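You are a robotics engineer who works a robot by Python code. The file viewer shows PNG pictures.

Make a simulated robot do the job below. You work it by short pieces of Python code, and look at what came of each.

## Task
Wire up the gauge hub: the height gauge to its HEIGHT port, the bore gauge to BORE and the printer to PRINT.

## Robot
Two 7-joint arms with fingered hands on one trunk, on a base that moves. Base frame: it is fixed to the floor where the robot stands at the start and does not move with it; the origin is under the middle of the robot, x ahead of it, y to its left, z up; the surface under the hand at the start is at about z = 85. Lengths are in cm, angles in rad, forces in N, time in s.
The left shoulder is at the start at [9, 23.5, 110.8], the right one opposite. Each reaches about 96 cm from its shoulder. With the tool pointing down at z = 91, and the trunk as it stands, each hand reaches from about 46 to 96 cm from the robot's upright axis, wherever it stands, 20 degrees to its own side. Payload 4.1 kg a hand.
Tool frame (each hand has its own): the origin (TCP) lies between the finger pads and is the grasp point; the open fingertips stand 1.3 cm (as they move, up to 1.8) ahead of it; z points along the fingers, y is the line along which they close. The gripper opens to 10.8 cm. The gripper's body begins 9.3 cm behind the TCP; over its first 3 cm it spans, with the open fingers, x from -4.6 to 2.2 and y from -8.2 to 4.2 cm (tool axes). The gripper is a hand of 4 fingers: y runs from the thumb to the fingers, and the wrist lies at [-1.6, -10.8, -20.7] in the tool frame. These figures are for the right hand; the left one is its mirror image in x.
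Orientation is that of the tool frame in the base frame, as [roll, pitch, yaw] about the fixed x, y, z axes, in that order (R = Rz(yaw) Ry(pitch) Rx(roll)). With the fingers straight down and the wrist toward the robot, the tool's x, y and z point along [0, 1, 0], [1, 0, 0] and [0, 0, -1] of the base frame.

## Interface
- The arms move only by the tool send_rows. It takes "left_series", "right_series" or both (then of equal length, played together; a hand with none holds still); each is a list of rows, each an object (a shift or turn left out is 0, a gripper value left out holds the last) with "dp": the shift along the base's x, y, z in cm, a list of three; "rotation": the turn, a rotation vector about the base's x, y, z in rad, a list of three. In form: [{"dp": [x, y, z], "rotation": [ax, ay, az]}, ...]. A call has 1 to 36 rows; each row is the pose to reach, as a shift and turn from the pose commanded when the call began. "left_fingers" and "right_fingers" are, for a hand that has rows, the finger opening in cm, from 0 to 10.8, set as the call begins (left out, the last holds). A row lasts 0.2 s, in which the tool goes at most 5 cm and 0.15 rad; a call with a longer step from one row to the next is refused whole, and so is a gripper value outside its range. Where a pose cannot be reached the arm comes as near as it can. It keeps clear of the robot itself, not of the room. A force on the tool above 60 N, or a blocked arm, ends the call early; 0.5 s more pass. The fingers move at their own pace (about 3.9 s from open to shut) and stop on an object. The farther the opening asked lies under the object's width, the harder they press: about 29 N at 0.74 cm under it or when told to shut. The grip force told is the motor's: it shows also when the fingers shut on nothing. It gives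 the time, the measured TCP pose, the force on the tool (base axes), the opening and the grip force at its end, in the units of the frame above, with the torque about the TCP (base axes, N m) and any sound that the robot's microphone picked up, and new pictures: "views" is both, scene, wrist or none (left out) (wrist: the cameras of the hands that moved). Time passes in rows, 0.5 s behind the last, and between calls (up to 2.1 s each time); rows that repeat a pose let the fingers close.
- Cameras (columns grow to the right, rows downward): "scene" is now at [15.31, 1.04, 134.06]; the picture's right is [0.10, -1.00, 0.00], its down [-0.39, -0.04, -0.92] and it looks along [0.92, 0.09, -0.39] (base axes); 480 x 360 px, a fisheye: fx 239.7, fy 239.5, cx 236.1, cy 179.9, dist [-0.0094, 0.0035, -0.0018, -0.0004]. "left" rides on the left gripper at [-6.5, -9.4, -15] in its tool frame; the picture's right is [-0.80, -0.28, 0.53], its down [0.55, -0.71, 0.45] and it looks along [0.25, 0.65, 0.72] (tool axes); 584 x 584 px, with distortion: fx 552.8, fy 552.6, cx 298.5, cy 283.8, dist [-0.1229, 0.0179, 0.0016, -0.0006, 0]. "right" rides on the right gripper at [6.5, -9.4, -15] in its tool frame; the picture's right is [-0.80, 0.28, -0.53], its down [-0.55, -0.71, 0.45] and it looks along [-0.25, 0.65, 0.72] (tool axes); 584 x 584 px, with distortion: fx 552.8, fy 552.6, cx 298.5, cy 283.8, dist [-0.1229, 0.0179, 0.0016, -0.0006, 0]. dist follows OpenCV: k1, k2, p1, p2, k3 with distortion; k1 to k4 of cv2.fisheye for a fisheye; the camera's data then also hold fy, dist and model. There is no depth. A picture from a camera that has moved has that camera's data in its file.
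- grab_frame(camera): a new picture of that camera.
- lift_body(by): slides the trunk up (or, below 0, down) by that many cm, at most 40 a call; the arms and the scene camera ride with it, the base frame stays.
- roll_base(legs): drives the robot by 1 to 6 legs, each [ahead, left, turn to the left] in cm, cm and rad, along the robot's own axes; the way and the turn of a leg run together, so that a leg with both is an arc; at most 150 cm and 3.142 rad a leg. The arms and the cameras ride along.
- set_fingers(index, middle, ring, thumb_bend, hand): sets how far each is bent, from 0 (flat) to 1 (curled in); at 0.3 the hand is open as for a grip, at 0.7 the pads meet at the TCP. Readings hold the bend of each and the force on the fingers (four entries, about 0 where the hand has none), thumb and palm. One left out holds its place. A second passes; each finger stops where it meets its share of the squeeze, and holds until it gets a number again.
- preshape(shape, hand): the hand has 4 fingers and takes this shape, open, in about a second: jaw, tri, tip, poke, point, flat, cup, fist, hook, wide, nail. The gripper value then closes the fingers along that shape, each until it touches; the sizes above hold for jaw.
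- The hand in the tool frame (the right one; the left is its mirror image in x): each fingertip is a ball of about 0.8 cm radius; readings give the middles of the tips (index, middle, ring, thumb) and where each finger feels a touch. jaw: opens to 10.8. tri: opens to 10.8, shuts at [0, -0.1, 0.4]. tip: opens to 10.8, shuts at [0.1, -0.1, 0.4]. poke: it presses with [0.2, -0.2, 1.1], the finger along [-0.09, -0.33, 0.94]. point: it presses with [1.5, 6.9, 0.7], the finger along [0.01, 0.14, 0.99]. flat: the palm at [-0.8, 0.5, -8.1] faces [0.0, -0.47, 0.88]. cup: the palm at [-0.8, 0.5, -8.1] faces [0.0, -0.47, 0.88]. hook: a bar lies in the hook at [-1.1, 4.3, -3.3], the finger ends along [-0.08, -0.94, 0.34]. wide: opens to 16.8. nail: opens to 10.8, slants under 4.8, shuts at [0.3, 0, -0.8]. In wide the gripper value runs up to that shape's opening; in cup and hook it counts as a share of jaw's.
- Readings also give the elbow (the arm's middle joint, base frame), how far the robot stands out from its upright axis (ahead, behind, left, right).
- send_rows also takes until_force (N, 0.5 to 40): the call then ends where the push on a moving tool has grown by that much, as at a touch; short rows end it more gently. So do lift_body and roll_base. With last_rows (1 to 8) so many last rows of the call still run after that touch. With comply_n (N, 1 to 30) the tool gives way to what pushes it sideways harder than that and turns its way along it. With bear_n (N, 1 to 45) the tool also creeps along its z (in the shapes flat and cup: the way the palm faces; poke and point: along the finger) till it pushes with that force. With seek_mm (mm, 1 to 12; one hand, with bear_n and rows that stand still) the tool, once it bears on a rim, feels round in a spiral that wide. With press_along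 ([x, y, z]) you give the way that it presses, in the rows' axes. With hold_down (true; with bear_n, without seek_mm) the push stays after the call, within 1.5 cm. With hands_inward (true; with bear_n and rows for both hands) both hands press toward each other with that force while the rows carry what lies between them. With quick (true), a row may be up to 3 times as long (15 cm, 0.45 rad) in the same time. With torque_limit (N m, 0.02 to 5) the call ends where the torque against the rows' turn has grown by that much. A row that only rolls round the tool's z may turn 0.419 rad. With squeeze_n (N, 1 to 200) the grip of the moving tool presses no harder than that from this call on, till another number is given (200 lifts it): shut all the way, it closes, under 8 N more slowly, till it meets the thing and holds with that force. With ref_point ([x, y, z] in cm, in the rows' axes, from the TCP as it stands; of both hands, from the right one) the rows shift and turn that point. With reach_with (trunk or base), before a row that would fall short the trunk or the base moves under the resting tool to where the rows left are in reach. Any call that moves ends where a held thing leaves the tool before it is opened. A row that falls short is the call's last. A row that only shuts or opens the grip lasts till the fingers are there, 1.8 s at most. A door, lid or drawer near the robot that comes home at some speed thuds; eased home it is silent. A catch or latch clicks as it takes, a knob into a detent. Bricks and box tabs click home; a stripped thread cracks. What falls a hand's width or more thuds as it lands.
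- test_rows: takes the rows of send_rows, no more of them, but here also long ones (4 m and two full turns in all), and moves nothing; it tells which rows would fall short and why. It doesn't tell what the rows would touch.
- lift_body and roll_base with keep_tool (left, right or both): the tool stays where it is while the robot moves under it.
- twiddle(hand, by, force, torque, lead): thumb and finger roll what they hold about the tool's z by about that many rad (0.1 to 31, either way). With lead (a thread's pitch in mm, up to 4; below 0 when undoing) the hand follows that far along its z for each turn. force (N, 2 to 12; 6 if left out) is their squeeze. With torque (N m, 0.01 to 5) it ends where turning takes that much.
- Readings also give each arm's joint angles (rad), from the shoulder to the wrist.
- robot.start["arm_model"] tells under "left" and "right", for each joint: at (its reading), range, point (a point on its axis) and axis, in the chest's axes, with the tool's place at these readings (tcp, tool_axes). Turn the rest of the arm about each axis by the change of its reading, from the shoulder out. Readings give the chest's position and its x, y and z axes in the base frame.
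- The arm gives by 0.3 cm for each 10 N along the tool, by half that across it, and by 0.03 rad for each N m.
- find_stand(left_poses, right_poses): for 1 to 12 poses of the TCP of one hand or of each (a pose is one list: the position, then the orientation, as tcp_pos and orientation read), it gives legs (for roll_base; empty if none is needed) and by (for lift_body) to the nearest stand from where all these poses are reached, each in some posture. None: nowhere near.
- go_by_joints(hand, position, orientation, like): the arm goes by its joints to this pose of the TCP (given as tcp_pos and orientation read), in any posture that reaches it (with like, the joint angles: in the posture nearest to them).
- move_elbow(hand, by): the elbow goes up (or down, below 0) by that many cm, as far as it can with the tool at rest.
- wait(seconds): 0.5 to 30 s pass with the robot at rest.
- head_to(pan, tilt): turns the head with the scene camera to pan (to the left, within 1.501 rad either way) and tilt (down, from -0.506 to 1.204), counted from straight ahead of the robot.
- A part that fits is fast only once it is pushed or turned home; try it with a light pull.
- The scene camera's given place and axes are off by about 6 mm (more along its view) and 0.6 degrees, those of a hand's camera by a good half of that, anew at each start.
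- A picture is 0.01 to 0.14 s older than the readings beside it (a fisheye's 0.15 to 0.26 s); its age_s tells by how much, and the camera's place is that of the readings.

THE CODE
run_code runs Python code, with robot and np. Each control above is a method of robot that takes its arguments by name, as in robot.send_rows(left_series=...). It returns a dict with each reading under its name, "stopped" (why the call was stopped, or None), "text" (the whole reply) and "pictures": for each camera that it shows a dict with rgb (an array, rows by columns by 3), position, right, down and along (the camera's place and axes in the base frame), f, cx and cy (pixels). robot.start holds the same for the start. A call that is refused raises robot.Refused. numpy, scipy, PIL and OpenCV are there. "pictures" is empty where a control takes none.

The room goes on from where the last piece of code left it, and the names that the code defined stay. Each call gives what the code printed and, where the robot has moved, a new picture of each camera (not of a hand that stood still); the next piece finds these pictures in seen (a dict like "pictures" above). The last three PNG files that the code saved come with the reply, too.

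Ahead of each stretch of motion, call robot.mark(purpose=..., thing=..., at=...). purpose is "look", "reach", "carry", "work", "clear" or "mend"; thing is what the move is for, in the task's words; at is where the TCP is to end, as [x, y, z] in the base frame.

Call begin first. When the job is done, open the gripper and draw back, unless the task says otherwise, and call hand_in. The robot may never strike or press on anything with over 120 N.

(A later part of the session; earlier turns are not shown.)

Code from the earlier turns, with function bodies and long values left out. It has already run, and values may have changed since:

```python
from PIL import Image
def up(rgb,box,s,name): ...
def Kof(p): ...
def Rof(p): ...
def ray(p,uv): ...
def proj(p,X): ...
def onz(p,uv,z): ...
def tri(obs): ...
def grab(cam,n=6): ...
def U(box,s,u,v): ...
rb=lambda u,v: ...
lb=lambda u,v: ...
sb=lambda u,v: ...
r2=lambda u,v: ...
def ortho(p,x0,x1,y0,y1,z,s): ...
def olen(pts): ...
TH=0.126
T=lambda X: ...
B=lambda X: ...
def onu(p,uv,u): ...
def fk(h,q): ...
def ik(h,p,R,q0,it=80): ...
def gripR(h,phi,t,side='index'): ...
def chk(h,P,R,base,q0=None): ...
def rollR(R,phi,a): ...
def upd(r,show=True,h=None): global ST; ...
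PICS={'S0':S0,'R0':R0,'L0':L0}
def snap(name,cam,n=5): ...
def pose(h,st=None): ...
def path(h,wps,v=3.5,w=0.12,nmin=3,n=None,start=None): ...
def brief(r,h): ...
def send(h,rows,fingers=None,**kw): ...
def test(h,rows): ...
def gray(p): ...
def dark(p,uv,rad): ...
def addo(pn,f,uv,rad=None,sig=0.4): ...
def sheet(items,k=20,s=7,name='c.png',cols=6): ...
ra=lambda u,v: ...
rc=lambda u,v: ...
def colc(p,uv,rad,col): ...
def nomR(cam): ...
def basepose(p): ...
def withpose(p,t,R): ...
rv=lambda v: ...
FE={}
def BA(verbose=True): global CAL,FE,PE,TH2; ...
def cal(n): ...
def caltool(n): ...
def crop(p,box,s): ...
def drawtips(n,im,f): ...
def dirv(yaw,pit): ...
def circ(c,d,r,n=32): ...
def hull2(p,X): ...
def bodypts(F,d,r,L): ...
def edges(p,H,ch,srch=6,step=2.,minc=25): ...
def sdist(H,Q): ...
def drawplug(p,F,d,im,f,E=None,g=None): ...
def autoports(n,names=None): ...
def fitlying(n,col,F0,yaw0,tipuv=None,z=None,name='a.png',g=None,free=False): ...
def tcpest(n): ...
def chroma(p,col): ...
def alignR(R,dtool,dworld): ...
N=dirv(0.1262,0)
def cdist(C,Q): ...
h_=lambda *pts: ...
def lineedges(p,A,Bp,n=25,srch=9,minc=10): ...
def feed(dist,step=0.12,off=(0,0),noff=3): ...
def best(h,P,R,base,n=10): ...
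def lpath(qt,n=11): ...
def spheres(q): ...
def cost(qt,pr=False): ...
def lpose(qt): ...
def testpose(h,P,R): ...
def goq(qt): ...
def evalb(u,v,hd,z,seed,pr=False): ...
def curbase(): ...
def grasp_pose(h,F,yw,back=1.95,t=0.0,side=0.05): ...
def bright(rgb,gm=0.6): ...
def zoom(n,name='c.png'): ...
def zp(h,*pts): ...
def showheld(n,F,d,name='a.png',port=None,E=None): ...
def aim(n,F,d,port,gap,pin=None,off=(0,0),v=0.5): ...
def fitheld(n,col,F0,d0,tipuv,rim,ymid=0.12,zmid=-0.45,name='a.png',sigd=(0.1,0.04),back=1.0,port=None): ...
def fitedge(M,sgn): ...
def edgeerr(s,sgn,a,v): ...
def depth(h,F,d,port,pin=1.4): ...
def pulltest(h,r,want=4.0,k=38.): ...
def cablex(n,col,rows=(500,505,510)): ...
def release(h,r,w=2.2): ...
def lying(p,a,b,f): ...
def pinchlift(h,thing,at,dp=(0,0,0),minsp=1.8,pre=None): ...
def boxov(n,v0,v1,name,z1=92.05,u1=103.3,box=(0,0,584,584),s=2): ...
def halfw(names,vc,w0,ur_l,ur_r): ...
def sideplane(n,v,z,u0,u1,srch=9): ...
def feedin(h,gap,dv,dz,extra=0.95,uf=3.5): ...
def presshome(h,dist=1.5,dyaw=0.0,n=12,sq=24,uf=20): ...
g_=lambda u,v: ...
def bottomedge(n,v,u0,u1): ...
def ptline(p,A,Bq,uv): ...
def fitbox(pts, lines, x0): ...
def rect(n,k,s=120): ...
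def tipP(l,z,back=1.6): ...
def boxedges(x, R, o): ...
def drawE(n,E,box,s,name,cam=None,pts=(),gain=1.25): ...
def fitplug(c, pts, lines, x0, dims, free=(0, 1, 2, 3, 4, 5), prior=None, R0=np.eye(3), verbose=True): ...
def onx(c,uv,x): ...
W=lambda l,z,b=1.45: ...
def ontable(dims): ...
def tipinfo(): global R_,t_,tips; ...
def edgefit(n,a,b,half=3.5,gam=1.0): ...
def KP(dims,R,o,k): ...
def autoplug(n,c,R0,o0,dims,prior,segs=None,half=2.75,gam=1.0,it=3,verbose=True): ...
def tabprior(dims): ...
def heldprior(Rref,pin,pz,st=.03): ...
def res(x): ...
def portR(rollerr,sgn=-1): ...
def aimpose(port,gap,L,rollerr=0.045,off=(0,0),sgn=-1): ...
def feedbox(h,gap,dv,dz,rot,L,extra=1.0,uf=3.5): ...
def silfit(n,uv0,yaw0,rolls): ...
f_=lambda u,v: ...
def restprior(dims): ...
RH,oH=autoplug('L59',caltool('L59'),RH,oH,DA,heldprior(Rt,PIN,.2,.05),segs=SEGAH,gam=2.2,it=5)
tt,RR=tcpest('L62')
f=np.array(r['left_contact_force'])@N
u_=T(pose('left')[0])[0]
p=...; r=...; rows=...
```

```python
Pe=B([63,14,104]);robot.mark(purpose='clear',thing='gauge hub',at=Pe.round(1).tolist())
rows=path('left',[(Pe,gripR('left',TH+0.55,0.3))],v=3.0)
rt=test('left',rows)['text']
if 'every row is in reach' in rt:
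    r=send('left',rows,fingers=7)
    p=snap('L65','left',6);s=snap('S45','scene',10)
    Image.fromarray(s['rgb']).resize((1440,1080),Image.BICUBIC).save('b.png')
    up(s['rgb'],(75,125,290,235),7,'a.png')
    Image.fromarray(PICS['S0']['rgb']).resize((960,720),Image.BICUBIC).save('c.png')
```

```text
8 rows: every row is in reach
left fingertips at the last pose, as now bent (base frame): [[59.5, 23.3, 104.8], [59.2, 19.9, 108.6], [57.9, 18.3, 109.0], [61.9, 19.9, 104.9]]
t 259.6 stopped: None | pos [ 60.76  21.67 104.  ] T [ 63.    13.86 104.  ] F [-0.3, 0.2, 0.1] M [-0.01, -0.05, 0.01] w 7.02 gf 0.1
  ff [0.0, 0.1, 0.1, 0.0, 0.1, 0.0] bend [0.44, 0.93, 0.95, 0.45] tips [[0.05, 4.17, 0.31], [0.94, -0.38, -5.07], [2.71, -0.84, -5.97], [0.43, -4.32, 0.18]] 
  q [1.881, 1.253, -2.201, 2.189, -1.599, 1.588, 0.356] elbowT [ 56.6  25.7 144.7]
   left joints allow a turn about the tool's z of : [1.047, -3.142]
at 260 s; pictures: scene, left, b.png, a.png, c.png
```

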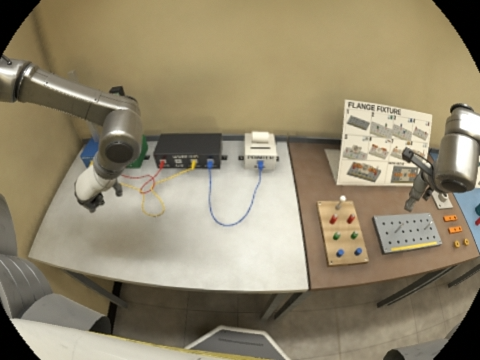

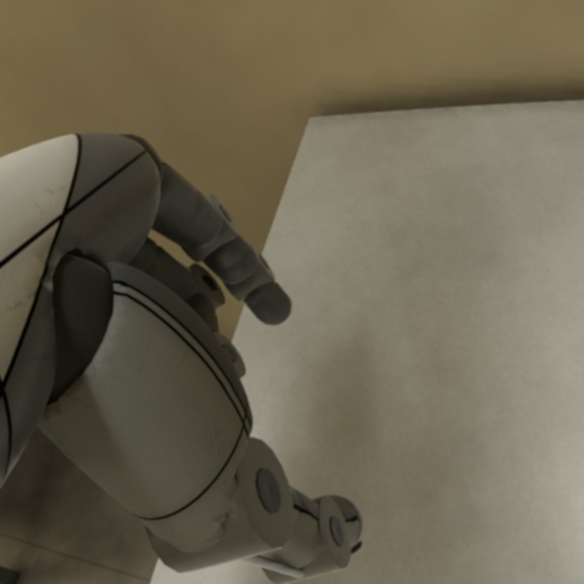

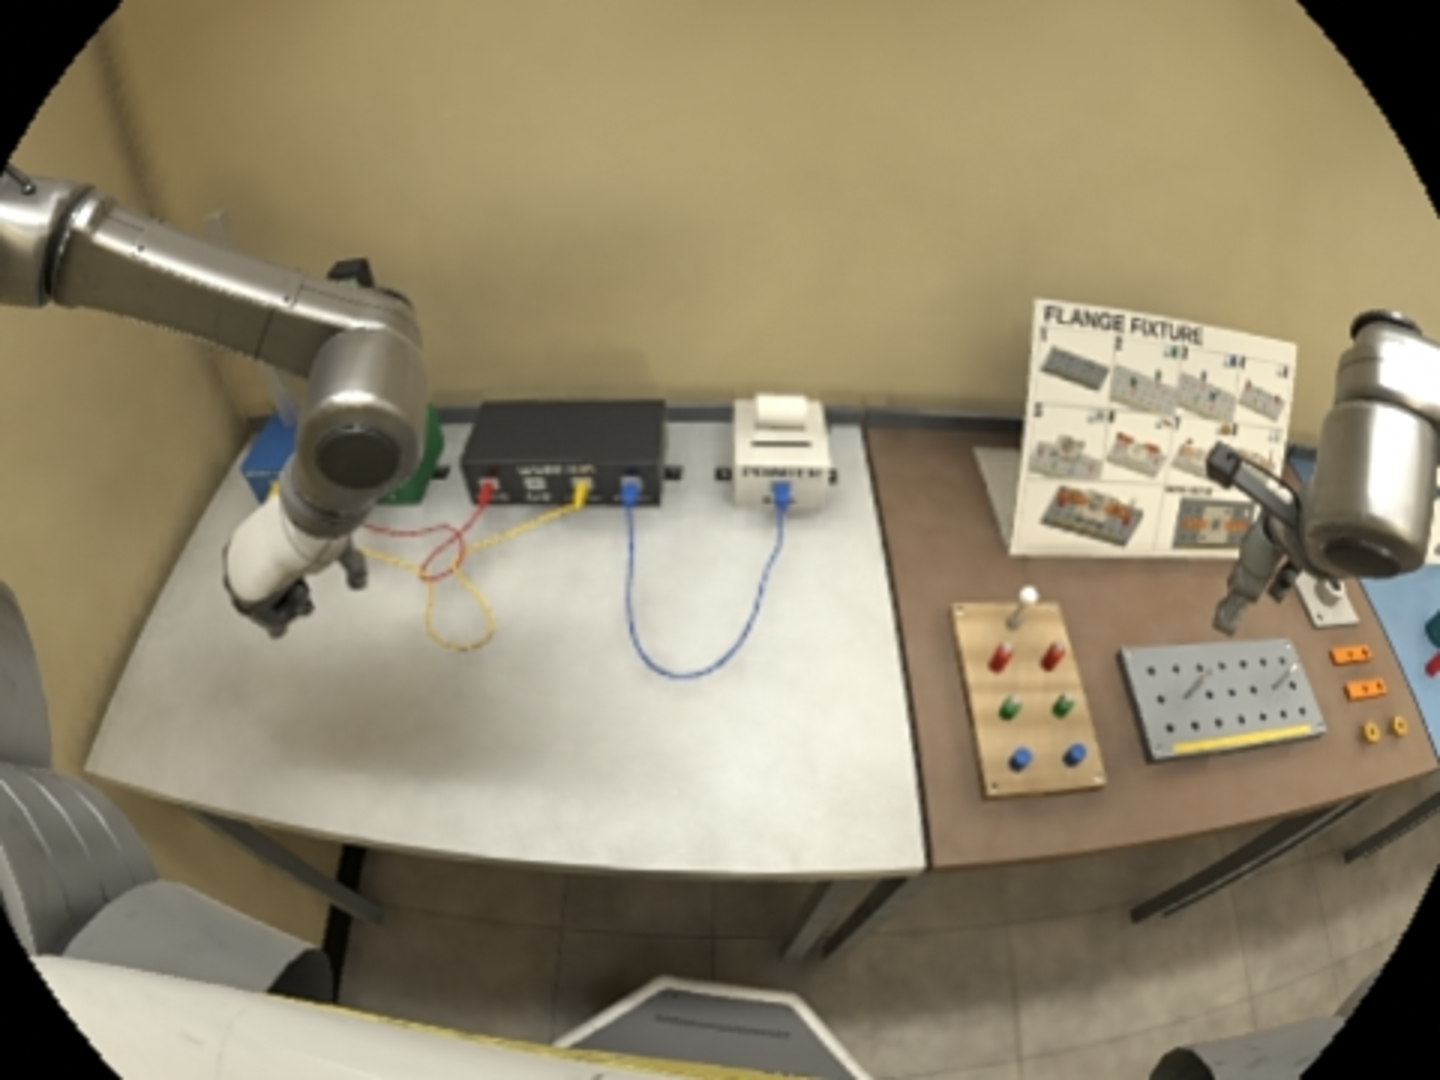

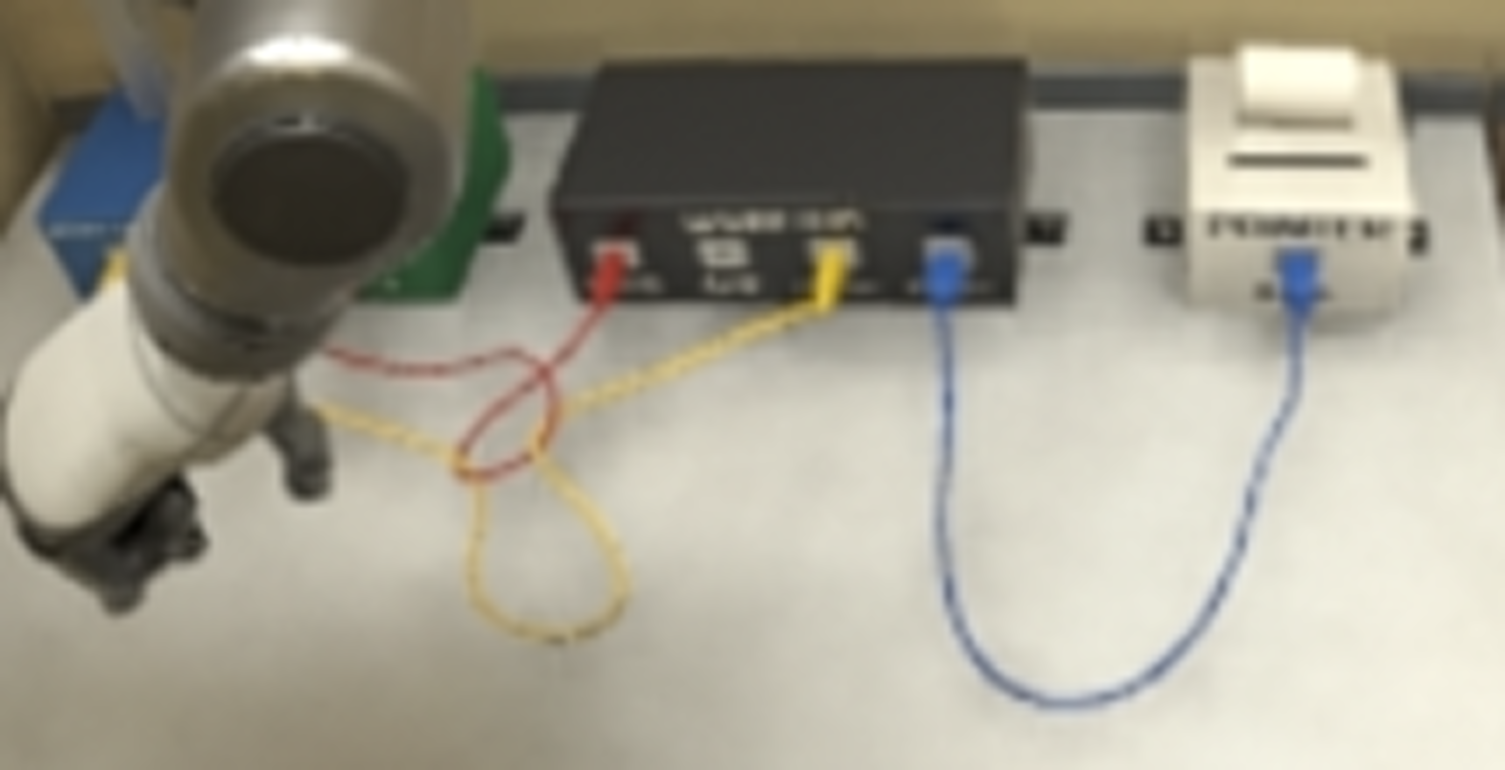

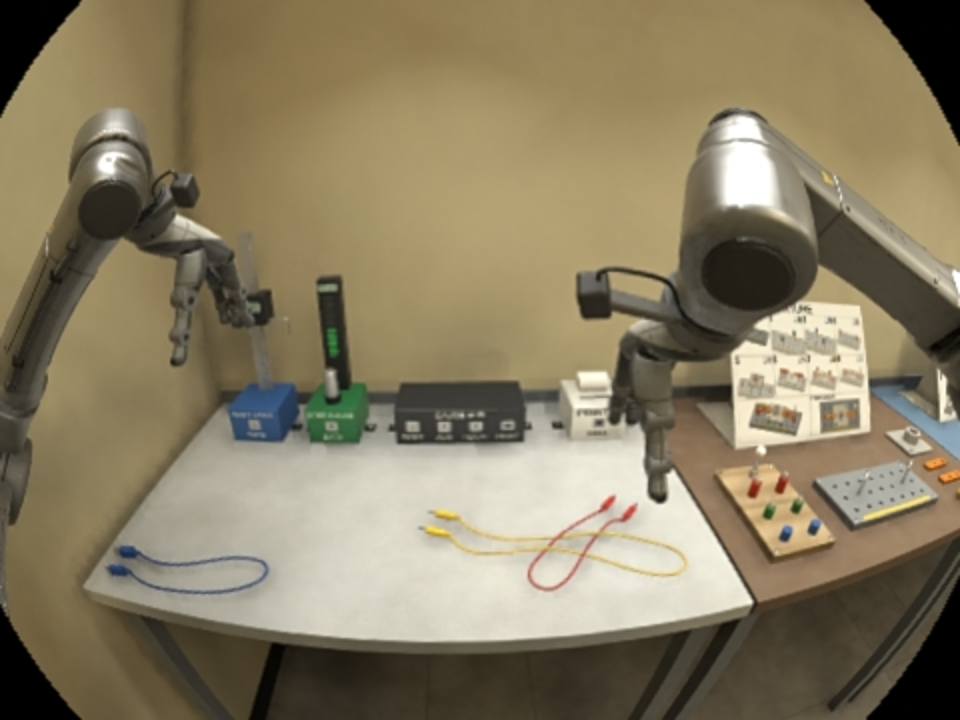

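Request:
hand_in()

```text
Handed in.
```

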